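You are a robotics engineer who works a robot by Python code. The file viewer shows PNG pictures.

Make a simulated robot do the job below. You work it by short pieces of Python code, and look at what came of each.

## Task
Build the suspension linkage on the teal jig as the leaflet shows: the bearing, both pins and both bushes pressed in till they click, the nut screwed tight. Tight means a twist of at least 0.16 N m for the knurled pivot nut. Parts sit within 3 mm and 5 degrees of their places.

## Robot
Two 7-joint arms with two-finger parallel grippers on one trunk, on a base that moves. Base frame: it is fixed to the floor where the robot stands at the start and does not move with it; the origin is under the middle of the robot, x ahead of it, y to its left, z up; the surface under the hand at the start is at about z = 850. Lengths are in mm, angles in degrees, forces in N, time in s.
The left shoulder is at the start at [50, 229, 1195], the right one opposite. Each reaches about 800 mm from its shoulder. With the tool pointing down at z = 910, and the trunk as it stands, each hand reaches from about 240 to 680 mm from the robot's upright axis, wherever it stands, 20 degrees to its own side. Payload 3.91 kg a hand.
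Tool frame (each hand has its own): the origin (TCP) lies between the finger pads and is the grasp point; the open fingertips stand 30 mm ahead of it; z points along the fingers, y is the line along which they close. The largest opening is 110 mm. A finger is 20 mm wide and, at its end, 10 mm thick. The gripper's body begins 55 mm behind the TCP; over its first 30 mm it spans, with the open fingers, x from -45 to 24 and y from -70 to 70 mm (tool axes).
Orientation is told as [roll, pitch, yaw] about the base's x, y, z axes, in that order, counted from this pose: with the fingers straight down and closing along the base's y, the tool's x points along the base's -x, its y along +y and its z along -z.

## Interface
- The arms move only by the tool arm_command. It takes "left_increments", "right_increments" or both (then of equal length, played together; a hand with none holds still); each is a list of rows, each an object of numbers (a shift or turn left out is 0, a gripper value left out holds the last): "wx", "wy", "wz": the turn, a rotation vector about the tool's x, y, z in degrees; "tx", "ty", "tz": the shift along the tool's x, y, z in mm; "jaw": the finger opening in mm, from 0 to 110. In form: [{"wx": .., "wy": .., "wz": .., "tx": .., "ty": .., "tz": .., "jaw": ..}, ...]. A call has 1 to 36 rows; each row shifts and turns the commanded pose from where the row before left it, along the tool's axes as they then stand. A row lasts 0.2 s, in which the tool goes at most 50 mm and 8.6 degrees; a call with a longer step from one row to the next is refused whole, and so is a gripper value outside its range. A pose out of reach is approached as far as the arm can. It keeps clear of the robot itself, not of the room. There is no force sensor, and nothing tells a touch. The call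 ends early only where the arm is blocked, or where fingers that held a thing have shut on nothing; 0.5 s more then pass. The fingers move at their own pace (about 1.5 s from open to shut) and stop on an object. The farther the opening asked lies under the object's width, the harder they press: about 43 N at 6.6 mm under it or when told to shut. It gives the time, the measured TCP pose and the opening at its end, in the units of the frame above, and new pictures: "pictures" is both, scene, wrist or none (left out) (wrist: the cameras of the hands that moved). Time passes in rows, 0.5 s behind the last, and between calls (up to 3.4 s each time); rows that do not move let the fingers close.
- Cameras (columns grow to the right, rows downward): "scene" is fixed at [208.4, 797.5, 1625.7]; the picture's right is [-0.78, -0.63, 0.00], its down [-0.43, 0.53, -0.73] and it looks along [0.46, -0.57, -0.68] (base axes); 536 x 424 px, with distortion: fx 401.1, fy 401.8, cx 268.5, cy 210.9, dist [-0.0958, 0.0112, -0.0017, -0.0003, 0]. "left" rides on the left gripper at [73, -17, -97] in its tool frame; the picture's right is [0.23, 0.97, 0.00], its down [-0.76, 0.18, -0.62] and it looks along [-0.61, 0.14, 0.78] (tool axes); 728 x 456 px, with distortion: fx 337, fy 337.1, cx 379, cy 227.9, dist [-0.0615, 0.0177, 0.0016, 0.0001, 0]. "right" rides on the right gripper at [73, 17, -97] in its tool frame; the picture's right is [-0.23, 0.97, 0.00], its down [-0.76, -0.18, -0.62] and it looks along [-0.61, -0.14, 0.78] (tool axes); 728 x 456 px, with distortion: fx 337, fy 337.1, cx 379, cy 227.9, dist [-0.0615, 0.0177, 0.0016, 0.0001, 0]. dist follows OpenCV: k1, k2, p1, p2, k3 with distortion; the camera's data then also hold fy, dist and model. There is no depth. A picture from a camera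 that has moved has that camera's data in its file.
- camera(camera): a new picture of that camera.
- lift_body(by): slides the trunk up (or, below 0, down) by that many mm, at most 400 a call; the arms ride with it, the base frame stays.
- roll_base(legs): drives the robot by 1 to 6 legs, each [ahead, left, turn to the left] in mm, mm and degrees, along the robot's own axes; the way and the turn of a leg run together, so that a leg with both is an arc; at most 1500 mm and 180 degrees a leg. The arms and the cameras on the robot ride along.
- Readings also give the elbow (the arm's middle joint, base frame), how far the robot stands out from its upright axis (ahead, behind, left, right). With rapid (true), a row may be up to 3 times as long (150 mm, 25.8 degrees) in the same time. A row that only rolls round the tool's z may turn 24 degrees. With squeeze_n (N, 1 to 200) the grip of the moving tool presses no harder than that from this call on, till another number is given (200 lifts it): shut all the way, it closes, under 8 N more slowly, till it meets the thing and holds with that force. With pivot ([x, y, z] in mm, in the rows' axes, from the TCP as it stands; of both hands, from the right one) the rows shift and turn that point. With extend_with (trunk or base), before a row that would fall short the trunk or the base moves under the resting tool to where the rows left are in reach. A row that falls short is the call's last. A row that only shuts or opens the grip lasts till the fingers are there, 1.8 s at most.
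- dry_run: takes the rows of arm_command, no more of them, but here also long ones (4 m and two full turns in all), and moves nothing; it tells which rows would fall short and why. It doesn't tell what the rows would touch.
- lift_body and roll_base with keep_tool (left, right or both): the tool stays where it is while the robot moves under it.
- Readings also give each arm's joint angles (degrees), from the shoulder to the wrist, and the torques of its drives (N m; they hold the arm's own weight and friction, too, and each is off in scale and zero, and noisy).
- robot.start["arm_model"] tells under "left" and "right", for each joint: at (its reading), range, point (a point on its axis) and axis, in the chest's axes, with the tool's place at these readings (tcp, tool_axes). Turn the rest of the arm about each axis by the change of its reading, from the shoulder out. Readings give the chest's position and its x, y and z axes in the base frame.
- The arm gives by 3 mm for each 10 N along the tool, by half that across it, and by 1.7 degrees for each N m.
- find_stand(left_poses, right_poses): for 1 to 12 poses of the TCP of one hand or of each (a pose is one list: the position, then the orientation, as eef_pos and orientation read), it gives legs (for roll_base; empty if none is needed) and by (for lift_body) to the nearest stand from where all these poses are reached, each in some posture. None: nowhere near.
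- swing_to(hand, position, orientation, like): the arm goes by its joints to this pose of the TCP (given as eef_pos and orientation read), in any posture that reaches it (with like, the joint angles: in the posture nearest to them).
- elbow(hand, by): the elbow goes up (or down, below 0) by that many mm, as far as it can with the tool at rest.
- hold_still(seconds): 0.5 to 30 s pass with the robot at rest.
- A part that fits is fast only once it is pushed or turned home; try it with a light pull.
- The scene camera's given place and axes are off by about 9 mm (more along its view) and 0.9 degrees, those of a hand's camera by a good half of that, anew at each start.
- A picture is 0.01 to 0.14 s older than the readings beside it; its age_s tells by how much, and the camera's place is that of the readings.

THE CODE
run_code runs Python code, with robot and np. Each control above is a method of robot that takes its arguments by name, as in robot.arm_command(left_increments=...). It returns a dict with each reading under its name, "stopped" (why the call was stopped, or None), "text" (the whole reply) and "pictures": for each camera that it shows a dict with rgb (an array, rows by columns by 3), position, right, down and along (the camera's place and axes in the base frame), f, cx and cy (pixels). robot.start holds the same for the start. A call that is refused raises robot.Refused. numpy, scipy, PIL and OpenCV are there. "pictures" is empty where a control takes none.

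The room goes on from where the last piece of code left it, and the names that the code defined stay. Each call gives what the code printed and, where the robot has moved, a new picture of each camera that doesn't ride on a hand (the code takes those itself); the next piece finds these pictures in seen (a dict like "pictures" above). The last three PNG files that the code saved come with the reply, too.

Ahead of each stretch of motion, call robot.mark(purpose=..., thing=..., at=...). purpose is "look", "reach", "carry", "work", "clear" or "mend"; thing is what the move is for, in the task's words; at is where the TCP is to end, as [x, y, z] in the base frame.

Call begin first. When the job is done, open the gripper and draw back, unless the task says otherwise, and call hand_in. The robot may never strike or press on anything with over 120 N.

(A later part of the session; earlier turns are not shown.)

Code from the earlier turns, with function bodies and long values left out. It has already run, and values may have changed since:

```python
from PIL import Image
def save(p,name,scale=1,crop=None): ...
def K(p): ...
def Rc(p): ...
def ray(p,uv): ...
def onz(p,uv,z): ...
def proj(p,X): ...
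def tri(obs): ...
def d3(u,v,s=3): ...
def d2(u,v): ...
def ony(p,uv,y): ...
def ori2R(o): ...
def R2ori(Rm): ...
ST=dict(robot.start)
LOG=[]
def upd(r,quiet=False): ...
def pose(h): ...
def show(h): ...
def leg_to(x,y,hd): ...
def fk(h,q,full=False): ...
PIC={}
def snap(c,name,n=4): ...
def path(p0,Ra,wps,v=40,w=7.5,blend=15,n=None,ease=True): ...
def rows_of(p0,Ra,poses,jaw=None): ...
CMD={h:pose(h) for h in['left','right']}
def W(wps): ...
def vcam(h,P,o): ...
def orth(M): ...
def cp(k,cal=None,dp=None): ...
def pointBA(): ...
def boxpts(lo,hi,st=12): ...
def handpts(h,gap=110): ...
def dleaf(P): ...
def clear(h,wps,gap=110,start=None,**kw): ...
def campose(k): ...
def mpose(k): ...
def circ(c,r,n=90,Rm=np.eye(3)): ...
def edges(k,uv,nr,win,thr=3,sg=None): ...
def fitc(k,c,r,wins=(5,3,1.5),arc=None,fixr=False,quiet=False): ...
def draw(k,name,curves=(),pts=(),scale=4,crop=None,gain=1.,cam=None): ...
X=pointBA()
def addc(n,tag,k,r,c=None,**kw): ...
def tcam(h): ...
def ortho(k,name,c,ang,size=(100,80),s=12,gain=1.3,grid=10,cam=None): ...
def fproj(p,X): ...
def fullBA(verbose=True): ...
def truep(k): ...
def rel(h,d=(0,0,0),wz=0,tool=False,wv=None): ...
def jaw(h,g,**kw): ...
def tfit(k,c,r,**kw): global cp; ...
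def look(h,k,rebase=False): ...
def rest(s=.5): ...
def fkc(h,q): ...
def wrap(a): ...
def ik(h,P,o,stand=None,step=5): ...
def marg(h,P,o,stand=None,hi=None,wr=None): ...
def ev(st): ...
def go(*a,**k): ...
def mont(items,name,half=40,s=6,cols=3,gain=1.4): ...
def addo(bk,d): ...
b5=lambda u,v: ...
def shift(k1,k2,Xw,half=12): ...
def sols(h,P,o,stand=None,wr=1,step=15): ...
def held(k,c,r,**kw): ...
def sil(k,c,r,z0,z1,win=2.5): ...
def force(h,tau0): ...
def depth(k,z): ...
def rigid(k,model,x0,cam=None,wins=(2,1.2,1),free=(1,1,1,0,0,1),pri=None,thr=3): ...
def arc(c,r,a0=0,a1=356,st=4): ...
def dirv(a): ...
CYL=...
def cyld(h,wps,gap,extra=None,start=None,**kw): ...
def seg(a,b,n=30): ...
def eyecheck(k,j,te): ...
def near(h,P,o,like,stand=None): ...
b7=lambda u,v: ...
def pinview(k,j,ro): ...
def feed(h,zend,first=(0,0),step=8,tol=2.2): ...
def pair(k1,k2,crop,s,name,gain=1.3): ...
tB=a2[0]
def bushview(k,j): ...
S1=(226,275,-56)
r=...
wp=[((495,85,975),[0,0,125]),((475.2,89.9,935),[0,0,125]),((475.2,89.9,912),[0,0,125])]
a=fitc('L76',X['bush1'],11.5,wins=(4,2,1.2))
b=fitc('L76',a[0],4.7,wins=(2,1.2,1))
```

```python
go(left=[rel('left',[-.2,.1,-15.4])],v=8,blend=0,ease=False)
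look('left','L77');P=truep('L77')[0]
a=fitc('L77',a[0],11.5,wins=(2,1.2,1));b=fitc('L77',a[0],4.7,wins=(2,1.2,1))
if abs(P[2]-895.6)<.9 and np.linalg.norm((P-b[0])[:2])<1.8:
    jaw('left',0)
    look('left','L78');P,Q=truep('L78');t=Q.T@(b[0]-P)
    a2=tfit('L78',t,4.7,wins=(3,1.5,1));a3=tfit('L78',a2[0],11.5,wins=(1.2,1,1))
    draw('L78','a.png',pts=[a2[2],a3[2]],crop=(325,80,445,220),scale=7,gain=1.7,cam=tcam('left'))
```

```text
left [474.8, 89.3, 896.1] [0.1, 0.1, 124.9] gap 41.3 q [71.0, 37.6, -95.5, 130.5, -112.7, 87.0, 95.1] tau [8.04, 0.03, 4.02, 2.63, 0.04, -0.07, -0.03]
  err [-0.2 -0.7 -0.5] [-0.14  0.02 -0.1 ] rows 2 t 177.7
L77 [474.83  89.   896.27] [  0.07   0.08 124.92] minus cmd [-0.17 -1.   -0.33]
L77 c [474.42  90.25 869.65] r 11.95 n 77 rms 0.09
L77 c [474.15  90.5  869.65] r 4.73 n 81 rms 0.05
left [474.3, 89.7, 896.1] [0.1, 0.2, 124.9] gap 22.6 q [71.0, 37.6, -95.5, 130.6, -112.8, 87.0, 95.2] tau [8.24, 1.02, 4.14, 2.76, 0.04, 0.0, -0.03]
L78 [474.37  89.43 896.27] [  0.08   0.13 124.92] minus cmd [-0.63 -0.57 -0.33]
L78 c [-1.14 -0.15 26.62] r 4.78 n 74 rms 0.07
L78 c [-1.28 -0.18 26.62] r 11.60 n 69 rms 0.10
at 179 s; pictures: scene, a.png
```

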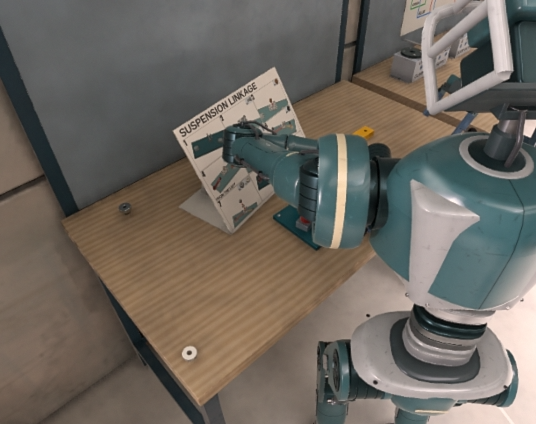

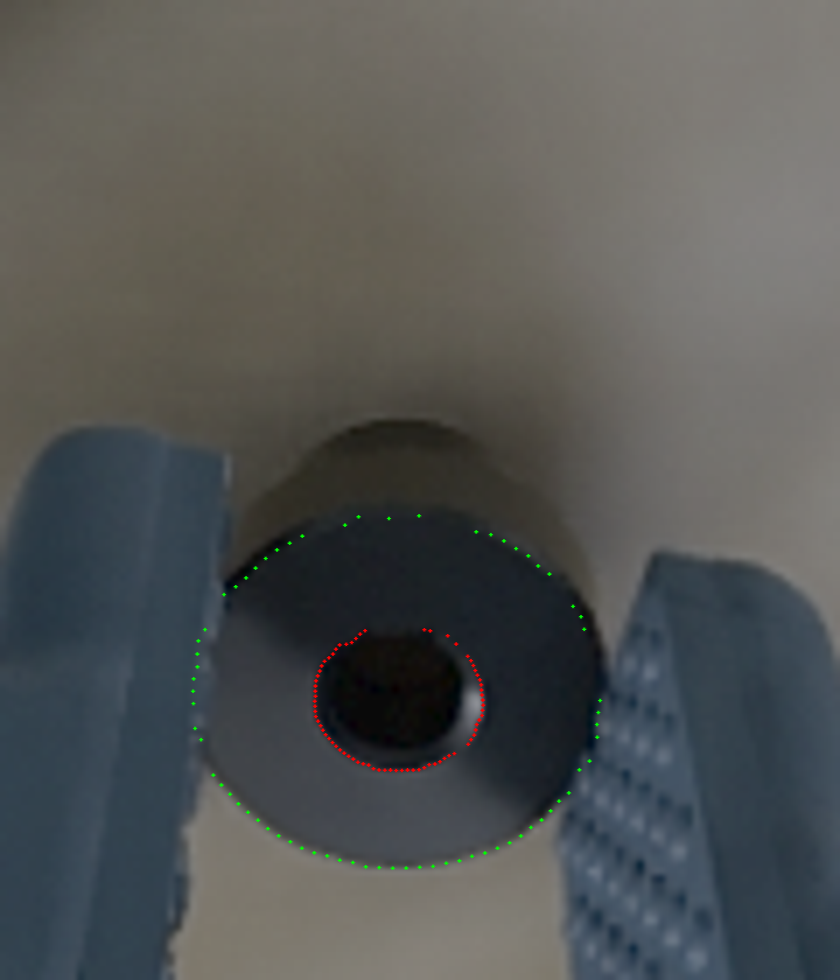

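```python
tB=onz(tcam('left'),proj(tcam('left'),a2[0]),26.1).ravel();print(tB)
X['eY']=np.array([546.3,-80.2,901.]);CYL.pop('bush1')
Q=ori2R([0,0,140]);T=X['eY']-Q@[tB[0],tB[1],0];T[2]=952
wp=[rel('left',[0,0,35]),((500,30,960),[0,0,130]),((T[0],T[1],960),[0,0,140]),(T,[0,0,140])]
ex=np.r_[circ(tB+[0,0,20],8.5,24),circ(tB+[0,0,6],12,24)]
cyld('left',wp,23,ex);clear('left',wp,23)
robot.mark(purpose='carry',thing='second black bush',at=[float(T[0]),float(T[1]),933.5])
go(left=wp);rest()
d=bushview('L79','eY')
```

```text
[-0.84 -0.23 26.1 ]
{'post': 66.0, 'hub': 56.2, 'R': 75.6, 'Y': 42.7, 'D': 80.2, 'redB': 103.3, 'yelB': 4.4, 'pin1': 77.8, 'pin2': 39.8, 'bush2': 106.2}
leaflet 186 other hand 117 zmin 868.2
left [546.1, -81.6, 950.6] [-0.2, -0.1, 140.1] gap 22.6 q [79.7, 23.7, -86.2, 91.4, -99.4, 90.0, 83.5] tau [11.89, -0.46, 5.13, 0.7, -0.04, -0.08, 0.0]
  err [-0.7  -0.69 -1.4 ] [ 0.22 -0.05  0.1 ] rows 8 t 180.6
L79 [546.64 -81.31 950.45] [ -0.23  -0.07 139.99] minus cmd [-0.15 -0.4  -1.55]
L79 c [ 0.64 -1.09 49.46] r 14.29 n 38 rms 0.08
L79 c [ 0.46 -1.11 49.46] r 9.70 n 38 rms 0.06
L79 c [-0.88 -0.22 26.1 ] r 4.69 n 89 rms 0.05
L79 c [-0.81 -0.27 26.1 ] r 11.44 n 74 rms 0.10
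L79 c [-0.78 -0.14 45.1 ] r 8.40 n 19 rms 0.06
need [ 1.69 -0.28  0.  ]
at 181 s; pictures: scene, a.png
```

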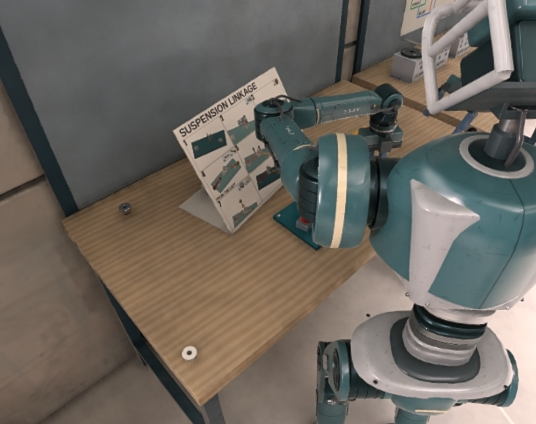

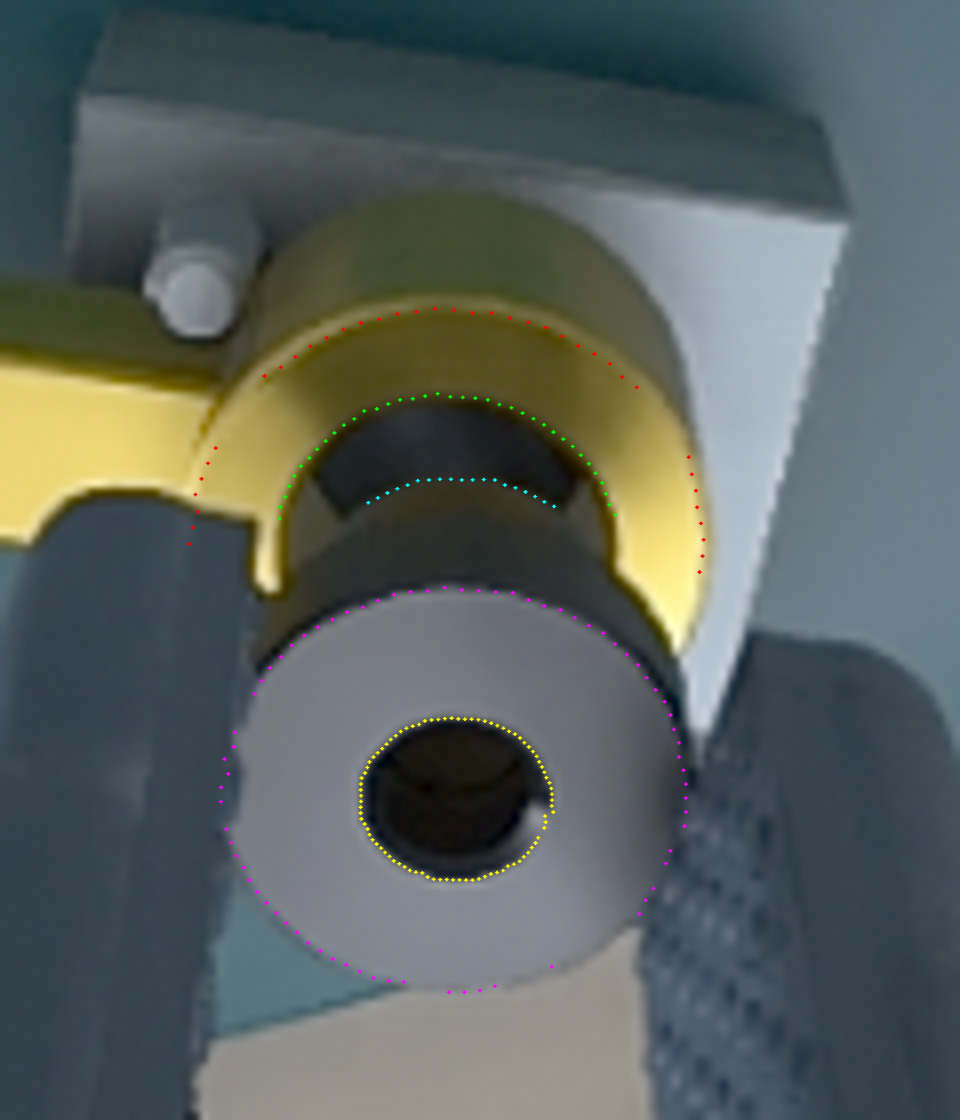

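```python
look('right','R34');P,Q=truep('L79')
uv=proj(cp('R34'),X['eY']+[0,0,8]).ravel();c=(int(uv[0])-45,int(uv[1])-45,int(uv[0])+45,int(uv[1])+45)
E=P+Q@[.46,-1.11,49.46];B=P+Q@tB
draw('R34','a.png',curves=[circ(E,15),circ(E-[0,0,18],15),circ(B,12),circ(B-[0,0,6],12),circ(B-[0,0,19],8.5)],crop=c,scale=10,gain=1.5)
draw('R34','b.png',crop=c,scale=10,gain=1.5);cY=c
```

```text
R34 [ 439.6  -264.35 1048.66] [ -0.2  -31.76  61.41] minus cmd [-0.28 -0.41 -0.33]
at 181 s; pictures: a.png, b.png
```

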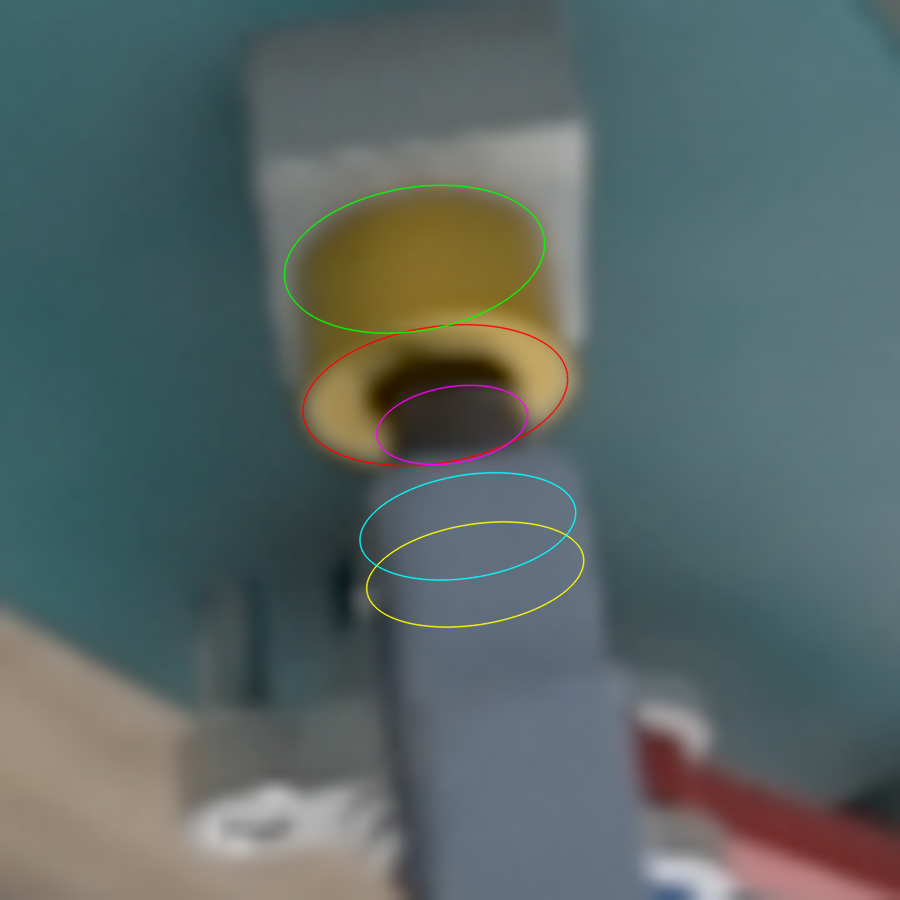

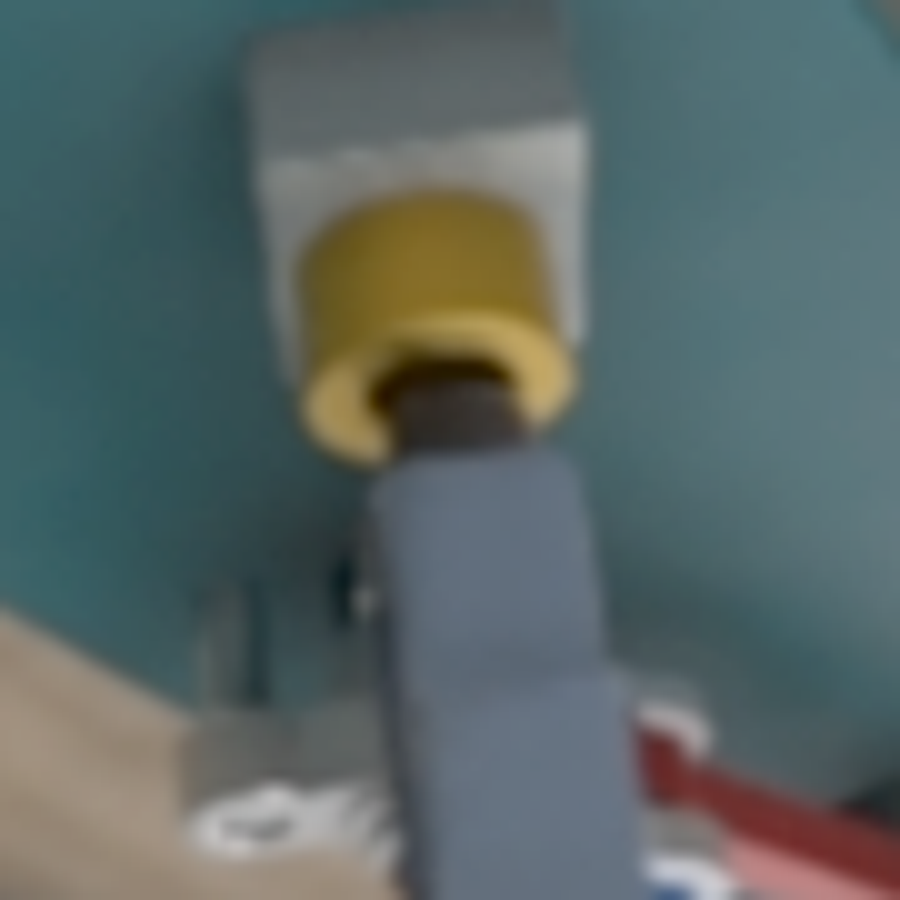

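```python
tau0=np.array(ST['left_joint torques'])
print(feed('left',934,first=(1.5,-.2),step=8.5,tol=3))
print(force('left',tau0))
look('left','L80');look('right','R35')
pair('L79','L80',(315,70,455,230),5,'a.png',gain=1.6);pair('R34','R35',cY,7,'b.png')
```

```text
left [547.9, -82.1, 942.7] [-0.3, -0.1, 140.0] gap 22.6 q [79.0, 23.7, -86.6, 90.8, -100.0, 89.2, 82.9] tau [11.81, 0.11, 5.13, 1.29, -0.09, -0.1, -0.01]
  err [-0.4  -0.99 -0.8 ] [ 0.29 -0.12 -0.  ] rows 3 t 182.0
left [549.1, -81.4, 936.4] [-0.2, 0.0, 140.0] gap 22.6 q [78.4, 23.7, -87.1, 90.6, -100.6, 88.5, 82.8] tau [10.56, -0.44, 4.39, 0.3, -0.11, -0.27, -0.09]
  err [ 0.8  -0.29  1.4 ] [ 0.15 -0.13  0.  ] rows 3 t 182.9
left [546.9, -80.8, 935.6] [-0.3, -0.1, 140.0] gap 22.6 q [78.3, 23.5, -87.1, 90.4, -100.6, 88.5, 82.7] tau [10.17, -0.06, 4.17, -0.43, -0.4, -0.6, -0.08]
  err [-1.4   0.31  3.  ] [ 0.29 -0.12 -0.  ] rows 1 t 183.5
lag
False
[-0.68  6.    8.07]
L80 [546.81 -81.15 935.35] [ -0.25  -0.11 140.  ] minus cmd [-1.49 -0.04  2.75]
R35 [ 439.09 -264.52 1049.42] [ -0.33 -31.83  61.42] minus cmd [-0.79 -0.58  0.44]
at 184 s; pictures: scene, a.png, b.png
```

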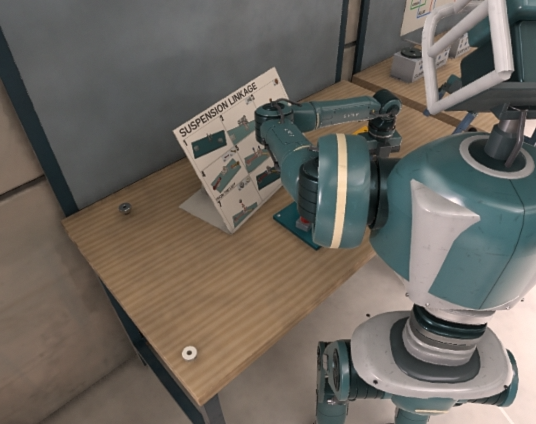

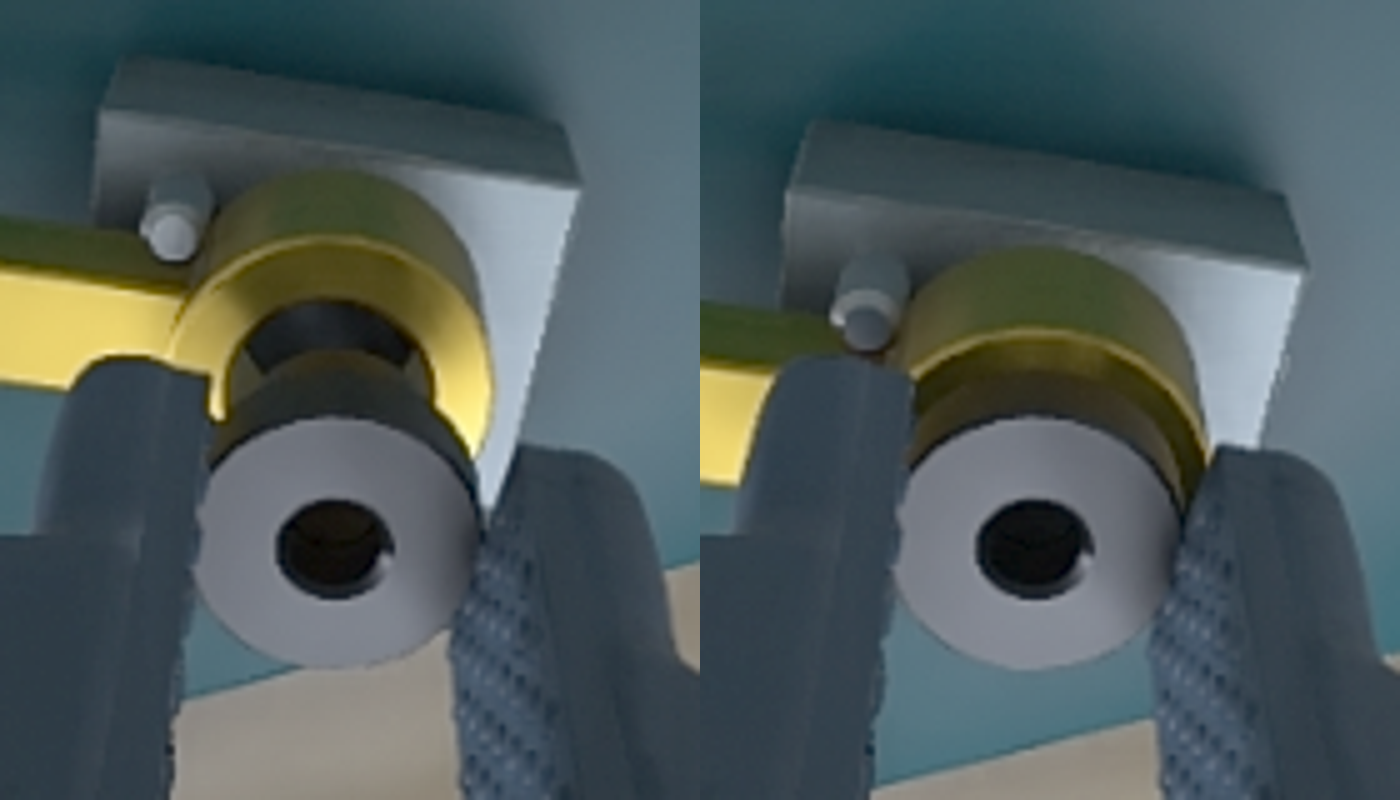

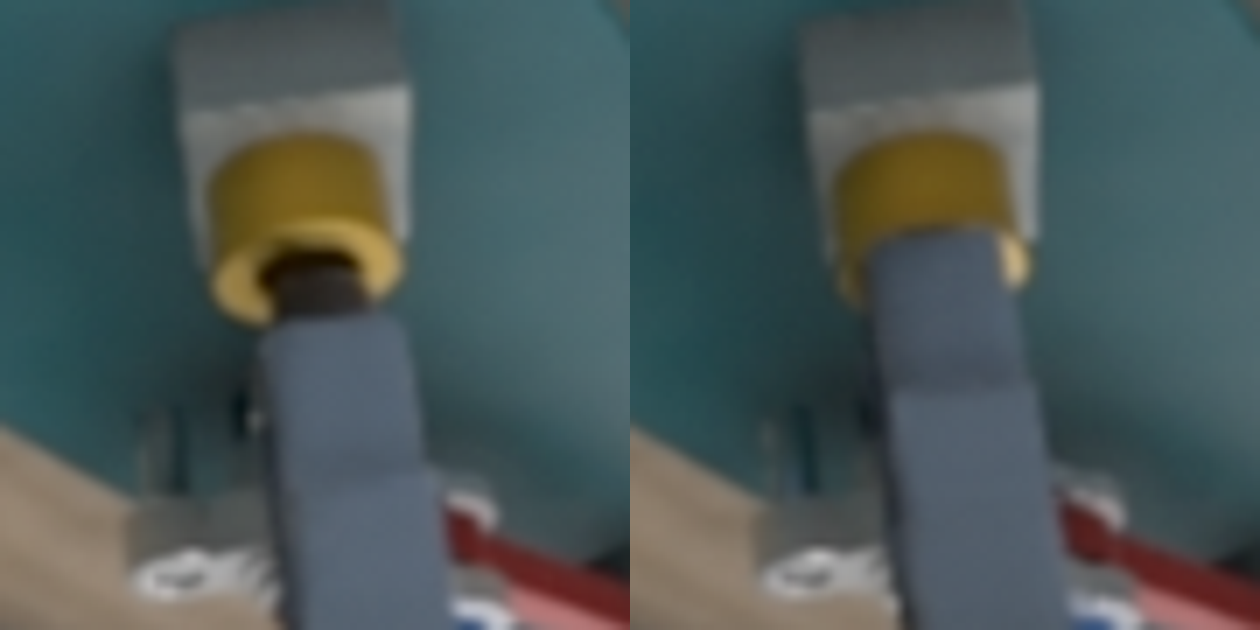

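```python
robot.mark(purpose='work',thing='second black bush (press into the yellow link)',at=[547.5,-81,933.3])
go(left=[rel('left',[-.5,0,-9.8])],v=2.5,blend=0,ease=False)
print(force('left',tau0))
look('left','L81');look('right','R36')
pair('L71','L81',(315,70,455,230),5,'a.png',gain=1.6);pair('R35','R36',cY,7,'b.png')
for k in('L71','L80','L81'):
    a=tfit(k,tB+([-.5,0,0] if k=='L71' else 0),4.7,wins=(2,1.2,1));o=tfit(k,a[0]+[0,0,6 if k!='L80' else 8],15,wins=(1.5,1,1),arc=(-50,40),fixr=True)
```

```text
left [546.8, -80.7, 935.5] [-0.1, 0.2, 140.1] gap 22.6 q [78.2, 23.5, -87.1, 90.3, -101.0, 88.3, 82.7] tau [3.16, -0.65, -0.26, -1.26, -0.34, -1.93, -0.04]
  err [-1.    0.41 12.7 ] [-0.05 -0.22  0.1 ] rows 4 t 184.6
[ 1.16 10.54 25.92]
L81 [547.29 -80.89 935.47] [ -0.08   0.19 140.11] minus cmd [-0.5   0.22 12.67]
R36 [ 438.37 -263.24 1050.4 ] [ -0.3  -31.76  61.54] minus cmd [-1.51  0.7   1.41]
L71 c [-1.67 -0.42 26.1 ] r 4.54 n 65 rms 0.12
L71 c [-1.42 -0.44 32.1 ] r 15.00 n 19 rms 0.04
L80 c [-0.88 -0.22 26.1 ] r 4.69 n 89 rms 0.05
L80 c [-0.67 -0.26 34.1 ] r 15.00 n 23 rms 0.03
L81 c [-0.89 -0.22 26.1 ] r 4.69 n 89 rms 0.06
L81 c [-0.63 -0.48 32.1 ] r 15.00 n 21 rms 0.10
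at 185 s; pictures: scene, a.png, b.png
```

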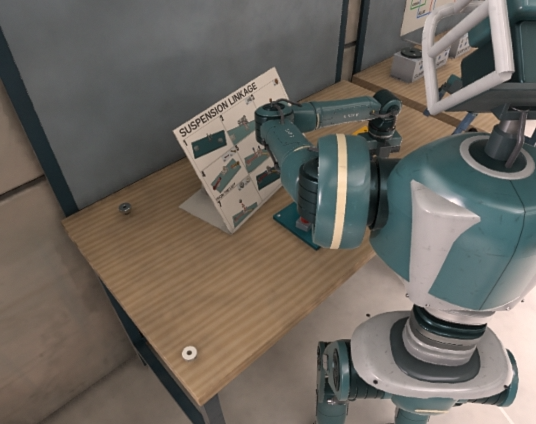

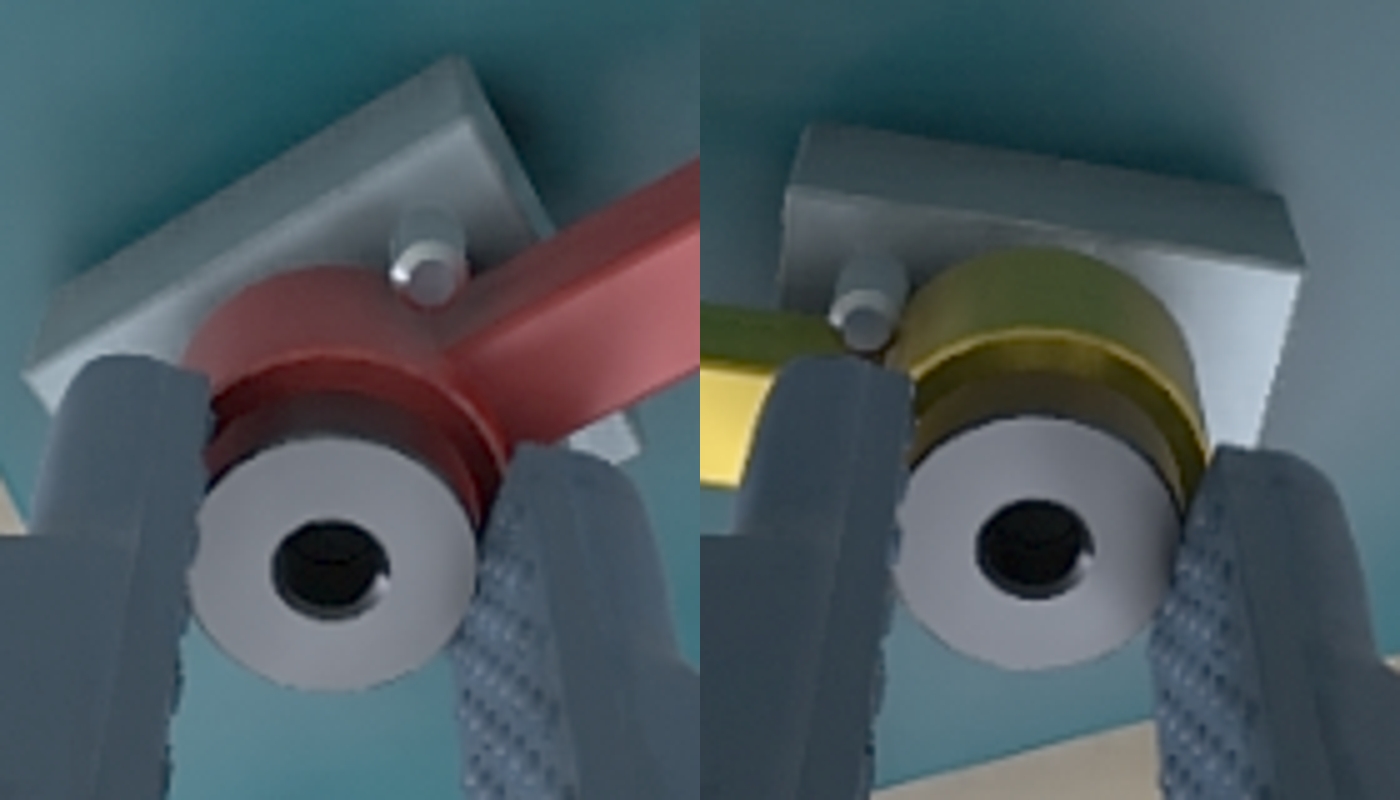

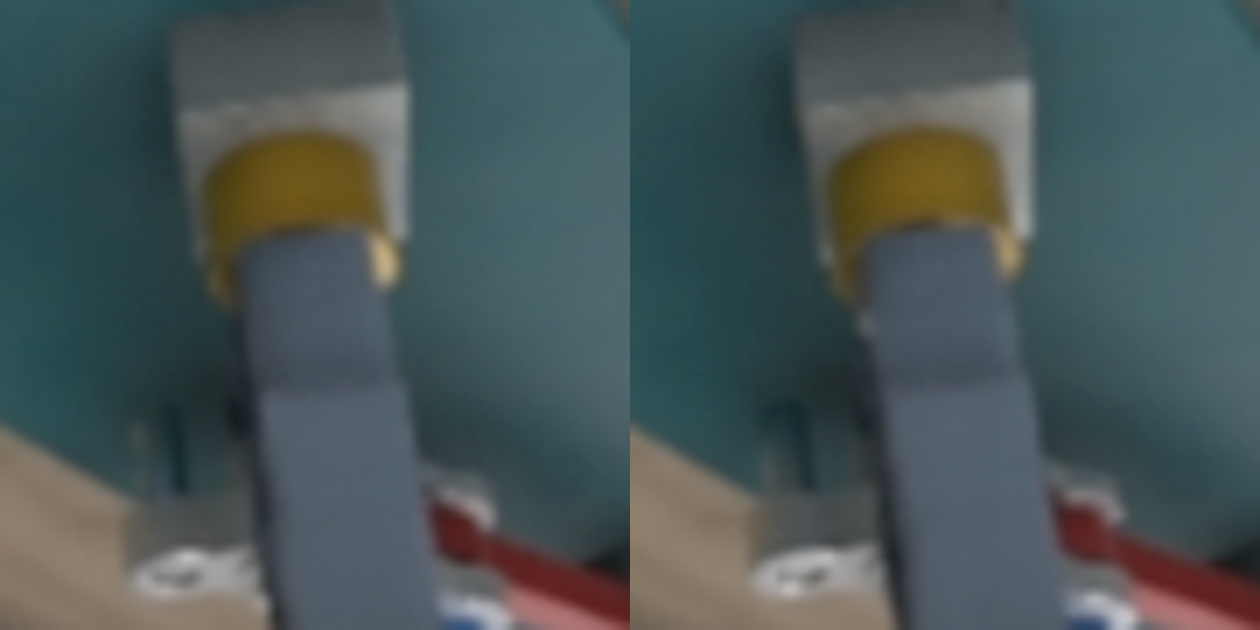

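```python
for l in LOG:
    if l['t']>154: print(l['t'],l['left_eef_pos'],l['left_finger_gap'],l['left_joint torques'])
print([k for k in PIC][-30:])
for k in ['L67','L68','L69','L70','L71','L72','L73','L79','L80','L81']:
    print(k,truep(k)[0],PIC[k]['cmd'][0])
def strip(ks,crop,s,name,gain=1.6):
    ims=[np.array(Image.fromarray((255*(PIC[k]['rgb']/255.)**(1/gain)).astype('uint8')).crop(crop).resize(((crop[2]-crop[0])*s,(crop[3]-crop[1])*s),Image.BICUBIC)) for k in ks];Image.fromarray(np.hstack(ims)).save(name)
strip(['L70','L71','L80','L81'],(360,110,405,195),9,'a.png',2)
```

```text
154.4 [546.3, 513.4, 895.6] 42.3 [-6.64, 7.32, 2.65, -3.75, -0.02, -0.19, 0.02]
154.9 [546.3, 513.4, 895.7] 42.3 [-6.99, 7.58, 2.78, -3.46, 0.06, -0.04, 0.0]
155.7 [546.3, 513.3, 895.7] 22.6 [-6.39, 8.04, 2.91, -3.56, 0.05, -0.03, -0.02]
158.6 [604.6, 159.7, 952.5] 22.6 [2.46, 10.75, 1.43, -1.36, -0.03, -0.17, 0.02]
159.1 [604.1, 160.0, 952.4] 22.6 [3.42, 10.9, 1.42, -1.99, 0.05, -0.06, -0.03]
159.8 [604.0, 162.2, 947.8] 22.6 [2.41, 9.89, 2.02, -2.12, -0.02, -0.19, 0.01]
160.3 [604.0, 162.1, 947.7] 22.6 [2.72, 10.97, 1.79, -1.75, 0.06, -0.03, -0.01]
161.0 [604.2, 160.9, 941.1] 22.6 [2.88, 10.63, 1.82, -1.85, 0.01, -0.15, 0.0]
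161.7 [604.9, 160.6, 935.2] 22.6 [2.7, 9.76, 1.66, -1.68, -0.01, -0.18, 0.01]
163.0 [604.8, 161.4, 933.9] 22.6 [-0.59, 1.72, 0.76, 1.49, 0.19, -0.99, 0.04]
164.2 [604.4, 161.6, 936.5] 22.6 [3.73, 11.37, 1.56, -1.2, 0.11, 0.04, -0.03]
164.8 [605.3, 162.0, 933.4] 22.6 [2.49, 10.75, 1.67, -1.48, 0.02, -0.15, 0.05]
165.4 [605.3, 162.1, 933.6] 41.3 [3.57, 10.06, 1.57, -1.59, 0.07, -0.01, -0.04]
167.1 [589.1, 55.2, 986.8] 41.3 [4.34, 8.68, 2.83, -1.94, 0.07, -0.18, -0.06]
169.6 [589.1, 55.1, 987.0] 41.3 [2.37, 1.99, 4.56, 0.14, 0.08, 0.08, -0.01]
175.4 [590.9, 54.2, 988.0] 41.3 [9.16, 0.27, 4.84, 0.83, -0.02, -0.02, 0.03]
177.0 [474.9, 89.8, 910.2] 41.3 [8.8, 0.87, 4.48, 2.78, 0.11, -0.05, -0.04]
177.7 [474.8, 89.3, 896.1] 41.3 [8.04, 0.03, 4.02, 2.63, 0.04, -0.07, -0.03]
178.5 [474.3, 89.7, 896.1] 22.6 [8.24, 1.02, 4.14, 2.76, 0.04, 0.0, -0.03]
180.6 [546.1, -81.6, 950.6] 22.6 [11.89, -0.46, 5.13, 0.7, -0.04, -0.08, 0.0]
181.1 [546.1, -81.6, 950.6] 22.6 [12.28, 0.25, 5.36, 1.26, 0.03, 0.03, -0.01]
182.0 [547.9, -82.1, 942.7] 22.6 [11.81, 0.11, 5.13, 1.29, -0.09, -0.1, -0.01]
182.9 [549.1, -81.4, 936.4] 22.6 [10.56, -0.44, 4.39, 0.3, -0.11, -0.27, -0.09]
183.5 [546.9, -80.8, 935.6] 22.6 [10.17, -0.06, 4.17, -0.43, -0.4, -0.6, -0.08]
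184.6 [546.8, -80.7, 935.5] 22.6 [3.16, -0.65, -0.26, -1.26, -0.34, -1.93, -0.04]
['R27', 'L62', 'R28', 'L63', 'R29', 'L64', 'R30', 'L65', 'L66', 'L67', 'L68', 'L69', 'L70', 'L71', 'R31', 'L72', 'R32', 'L73', 'L74', 'L75', 'R33', 'L76', 'L77', 'L78', 'L79', 'R34', 'L80', 'R35', 'L81', 'R36']
L67 [545.77 512.72 895.74] [546.88 512.71 895.8 ]
L68 [545.82 512.66 895.74] [546.88 512.71 895.8 ]
L69 [603.42 159.85 952.22] [603.94 161.5  951.64]
L70 [603.91 161.5  947.71] [603.99 162.85 947.64]
L71 [604.52 161.01 933.51] [604.44 162.45 922.5 ]
L72 [604.27 161.25 936.59] [604.44 162.45 937.  ]
L73 [604.64 161.43 934.18] [604.44 162.45 933.2 ]
L79 [546.64 -81.32 950.45] [546.8  -80.91 952.  ]
L80 [546.8  -81.16 935.35] [548.3  -81.11 932.6 ]
L81 [547.29 -80.89 935.47] [547.8  -81.11 922.8 ]
at 185 s; pictures: a.png
```

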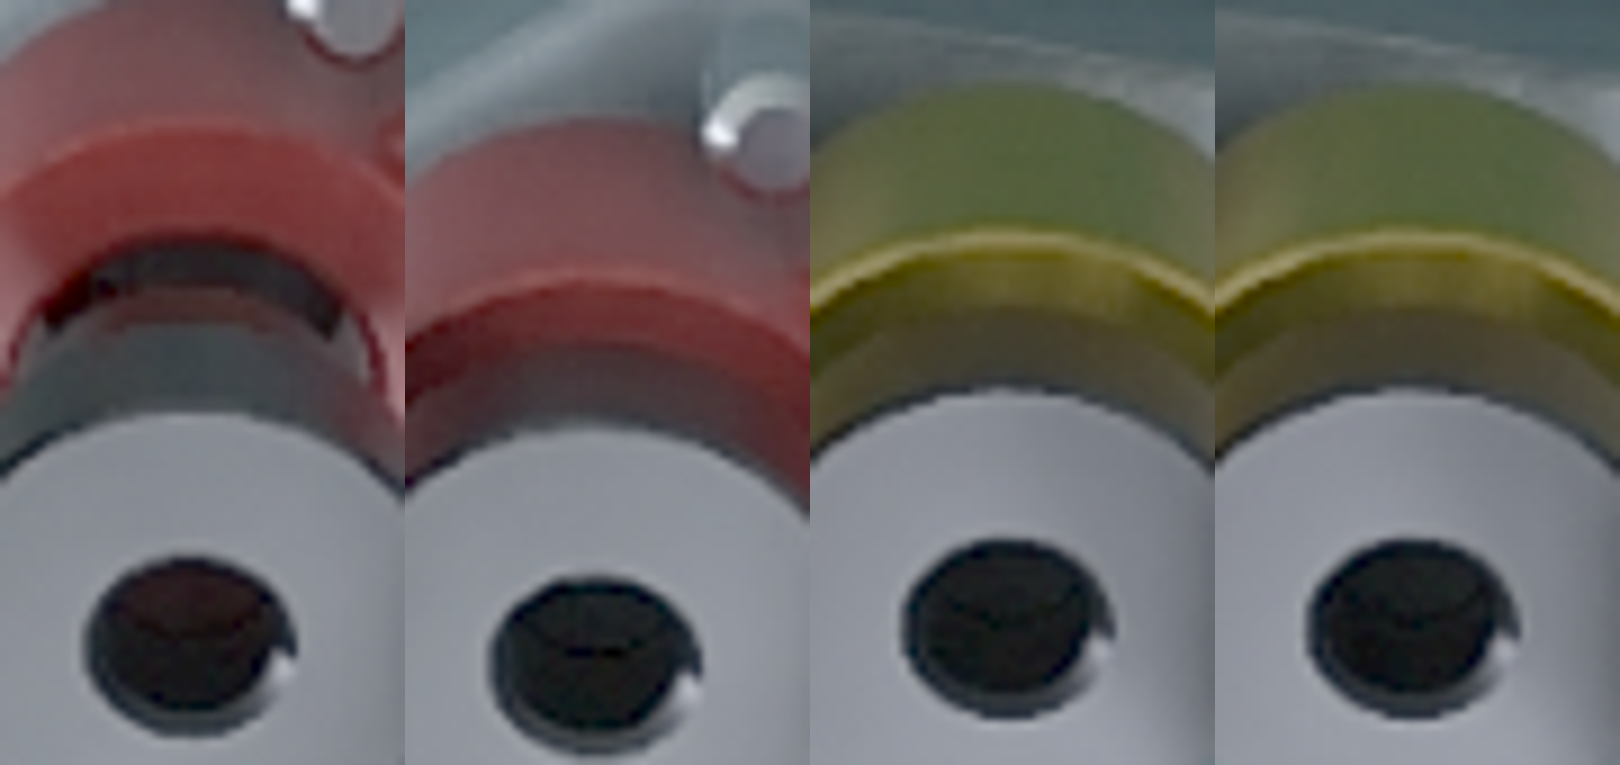

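```python
robot.mark(purpose='work',thing='second black bush (light pull)',at=[547.3,-81,939])
go(left=[rel('left',[-.5,0,16.4])],v=4.2,blend=0,ease=False)
look('left','L82');look('right','R37')
pair('L81','L82',(315,70,455,230),5,'a.png',gain=1.6);pair('R36','R37',cY,7,'b.png')
```

```text
left [547.5, -81.1, 937.5] [-0.1, -0.1, 140.0] gap 22.6 q [78.5, 23.7, -86.8, 90.8, -100.5, 88.7, 82.9] tau [12.1, 0.49, 5.87, 1.53, -0.02, -0.04, -0.01]
  err [ 0.2   0.01 -1.7 ] [ 0.14  0.01 -0.  ] rows 4 t 185.7
L82 [548.47 -82.12 937.7 ] [ -0.08  -0.1  140.05] minus cmd [ 1.17 -1.   -1.5 ]
R37 [ 439.99 -264.53 1049.38] [ -0.25 -31.77  61.42] minus cmd [ 0.12 -0.59  0.39]
at 186 s; pictures: scene, a.png, b.png
```

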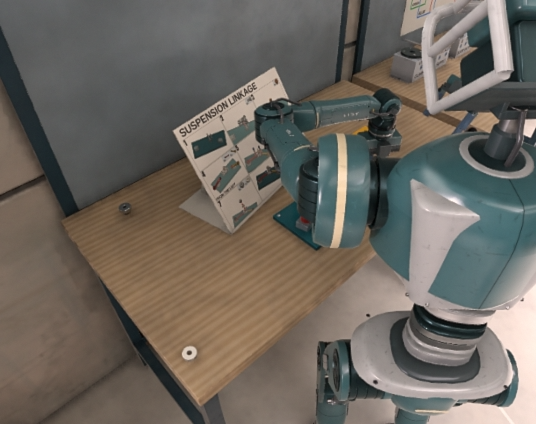

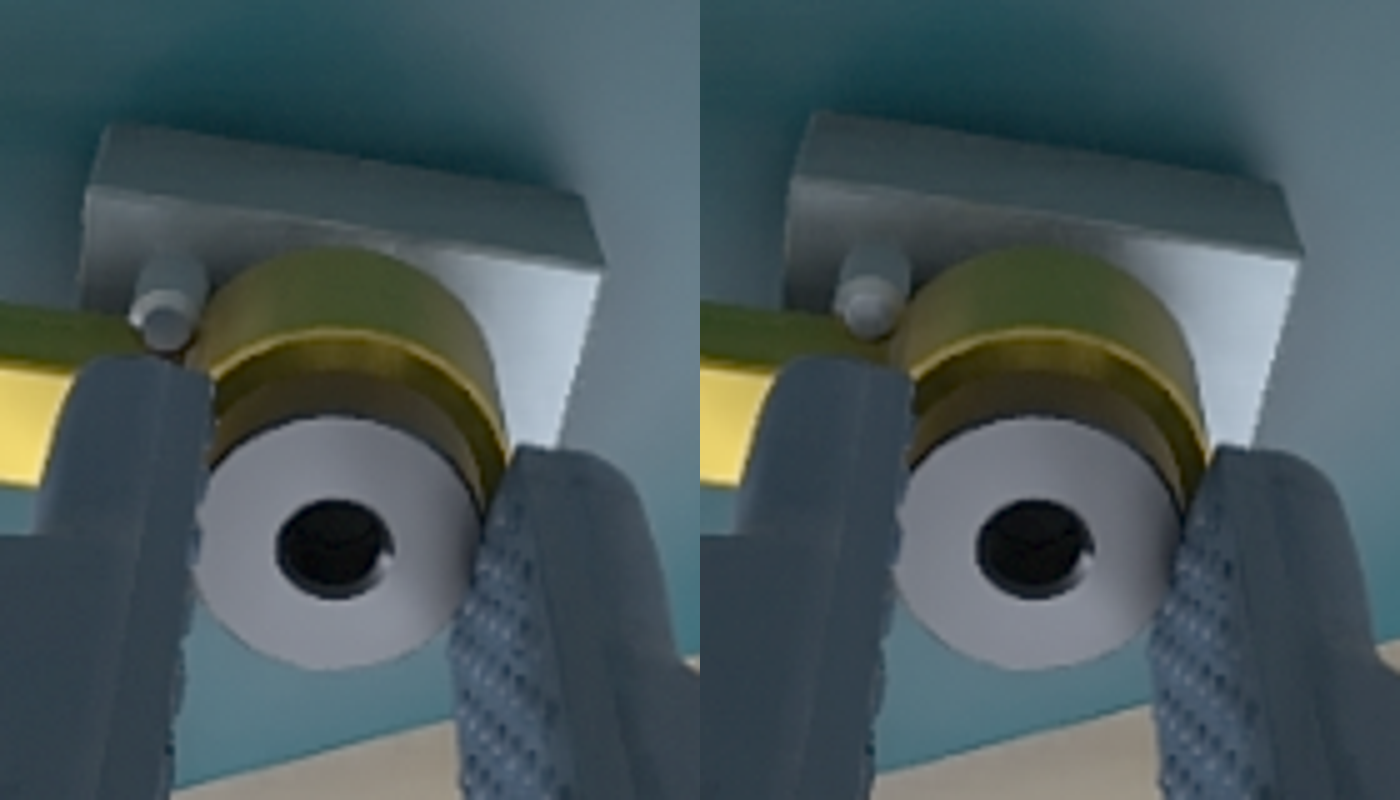

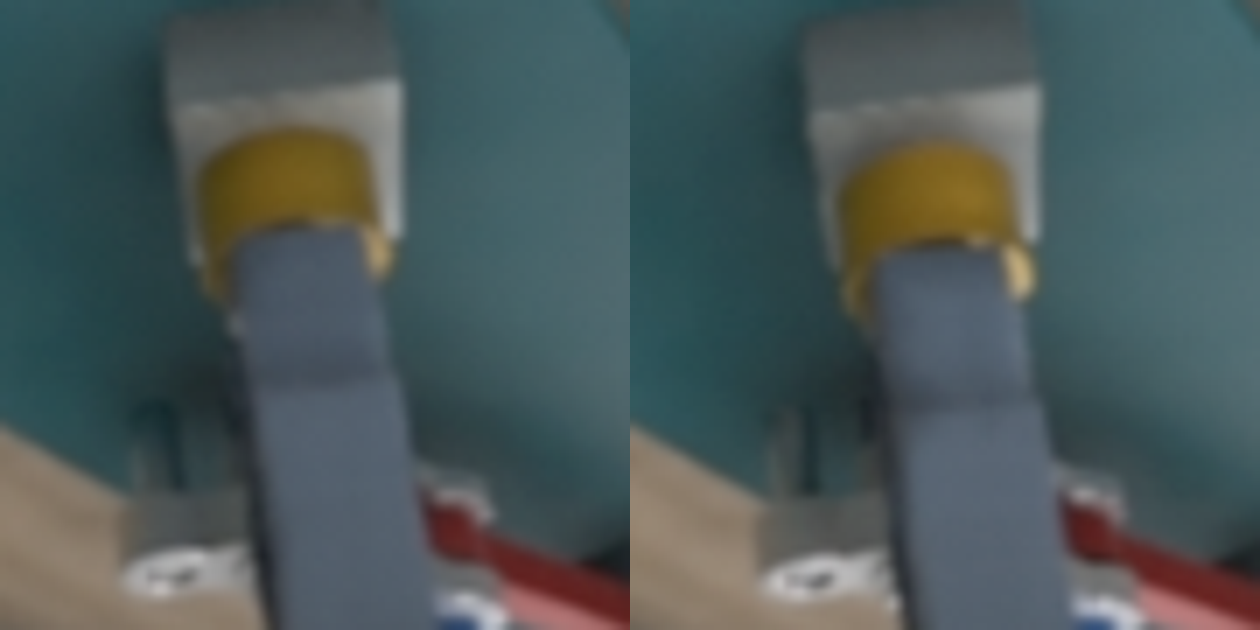

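```python
robot.mark(purpose='clear',thing='second black bush',at=[547,-81,935.3])
go(left=[rel('left',[0,0.2,-4])],v=4.2,blend=0,ease=False)
jaw('left',48)
look('left','L83');pair('L81','L83',(315,70,455,230),5,'a.png',gain=1.6)
CYL['bush2']=(603.2,162.6,12,909.5);CYL['bush1']=(546.6,-80.4,12,909.5)
for P,y in [((660,180,990),150),((705,360,985),180),((660,530,960),200),((580,601,900),215)]:
    print(P);sols('left',P,[0,0,y],step=12)
```

```text
left [548.9, -81.3, 936.1] [-0.1, -0.1, 140.1] gap 22.6 q [78.2, 23.7, -87.0, 90.6, -100.7, 88.5, 82.9] tau [12.43, -0.44, 5.14, 1.02, -0.04, 0.06, 0.03]
  err [ 1.6  -0.39  0.9 ] [0.14 0.01 0.1 ] rows 1 t 186.2
left [548.2, -81.3, 934.8] [-0.1, 0.0, 140.1] gap 47.6 q [78.2, 23.7, -87.1, 90.6, -100.8, 88.4, 82.9] tau [11.76, -0.16, 5.22, 1.07, 0.01, -0.04, 0.01]
L83 [548.39 -82.28 934.74] [ -0.14  -0.05 140.08] minus cmd [ 1.09 -1.36 -0.46]
(660, 180, 990)
[  21.   63.  -15.  133. -103.  113.   75.] 2 [ 713.  454. 1069.]
[ 32.  73. -30. 133. -98. 102.  77.] 11 [ 728.  467. 1122.]
[ 71.  81. -73. 133. -94.  91.  78.] 11 [ 735.  471. 1178.]
[ 128.   78. -135.  133.  -89.   79.   79.] 11 [ 735.  466. 1235.]
[-52. 102.  45. 133. -89.  79.  79.] 11 [ 735.  466. 1235.]
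[-32. 112.  21. 133. -85.  68.  78.] 11 [ 727.  452. 1289.]
[-25. 122.  10. 133. -80.  57.  76.] 11 [ 712.  430. 1339.]
[-23. 133.   3. 133. -73.  46.  73.] 11 [ 691.  400. 1383.]
[-23. 144.  -2. 133. -64.  36.  67.] 3 [ 664.  364. 1418.]
(705, 360, 985)
[-63.  54.  70. 137. -99. 103.  69.] 3 [ 580.  626. 1113.]
[161.  21. 127. 137.  12.  15. -11.] 7 [ 609.  345. 1460.]
[152.  15. 125. 137.  47.  21. -44.] 7 [ 609.  288. 1451.]
[142.   9. 122. 137.  64.  30. -59.] 7 [ 608.  234. 1430.]
[133.   3. 118. 137.  74.  41. -66.] 7 [ 605.  185. 1399.]
[123.  -1. 114. 137.  80.  52. -69.] 7 [ 602.  145. 1358.]
[113.  -5. 108. 137.  85.  63. -71.] 7 [ 599.  113. 1310.]
[102.  -8. 102. 137.  89.  74. -72.] 7 [ 594.   92. 1256.]
[ 91. -10.  96. 137.  93.  86. -71.] 7 [ 590.   83. 1199.]
[ 80. -10.  89. 137.  97.  97. -70.] 7 [ 585.   86. 1141.]
[ 69. -10.  82. 137. 102. 108. -68.] 7 [ 581.  101. 1086.]
[ 117.  126. -110.  137.  -99.  103.   69.] 7 [ 580.  626. 1113.]
[  98.  124. -100.  137.  -95.   91.   70.] 7 [ 585.  635. 1170.]
[ 78. 123. -88. 137. -91.  80.  71.] 7 [ 589.  632. 1228.]
[ 58. 124. -76. 137. -87.  69.  71.] 7 [ 594.  618. 1283.]
[ 41. 128. -66. 137. -83.  57.  70.] 7 [ 598.  591. 1335.]
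[ 25. 133. -60. 137. -77.  46.  67.] 7 [ 602.  555. 1379.]
[ 13. 139. -55. 137. -70.  35.  62.] 7 [ 605.  510. 1416.]
(660, 530, 960)
[157.  36.  89. 133.  67.  26. -79.] 11 [ 663.  390. 1416.]
[143.  36.  92. 133.  77.  37. -86.] 11 [ 690.  348. 1388.]
[130.  35.  95. 133.  83.  48. -88.] 11 [ 712.  311. 1350.]
[117.  34.  97. 133.  88.  59. -89.] 11 [ 727.  281. 1304.]
[104.  32.  99. 133.  93.  70. -89.] 11 [ 734.  257. 1253.]
[ 91.  31. 100. 133.  97.  81. -88.] 11 [ 734.  243. 1198.]
[ 79.  29. 101. 133. 101.  92. -87.] 11 [ 727.  237. 1142.]
[ 67.  26. 102. 133. 106. 103. -84.] 11 [ 712.  241. 1087.]
[-10. 145. -93. 133.  47.  17. -62.] 2 [ 632.  434. 1433.]
[-23. 144. -91. 133.  67.  26. -79.] 3 [ 663.  390. 1416.]
[-37. 144. -88. 133.  77.  37. -86.] 3 [ 690.  348. 1388.]
(580, 601, 900)
[ -61.   -6.   83.  130. -119.  101.   33.] 5 [ 284.  575. 1043.]
[ 151.   60.   77.  130.   95.   40. -104.] 14 [ 712.  460. 1321.]
[ 130.   61.   90.  130.   99.   51. -102.] 14 [ 736.  430. 1281.]
[ 108.   60.  103.  130.  102.   62. -100.] 14 [ 751.  401. 1235.]
[ 89.  56. 114. 130. 106.  72. -97.] 14 [ 756.  377. 1185.]
[ 73.  51. 121. 130. 110.  83. -94.] 14 [ 750.  357. 1133.]
[ 60.  45. 126. 130. 114.  93. -89.] 14 [ 735.  343. 1082.]
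[ 48.  39. 128. 130. 120. 103. -84.] 12 [ 709.  336. 1033.]
[ 38.  32. 129. 130. 127. 112. -78.] 3 [676. 335. 988.]
[ -50.   -7.   90.  130. -125.  110.   27.] 5 [299. 547. 997.]
[  31.  141. -128.  130.  -60.    5.   32.] 6 [ 545.  582. 1388.]
[  20.  135. -126.  130.   71.    7.  -94.] 12 [ 593.  555. 1387.]
[   6.  129. -121.  130.   86.   18. -104.] 14 [ 639.  524. 1375.]
[ -10.  124. -114.  130.   91.   29. -105.] 14 [ 679.  492. 1352.]
[ -29.  120. -103.  130.   95.   40. -104.] 14 [ 712.  460. 1321.]
[ -50.  119.  -90.  130.   99.   51. -102.] 14 [ 736.  430. 1281.]
at 187 s; pictures: scene, a.png
```

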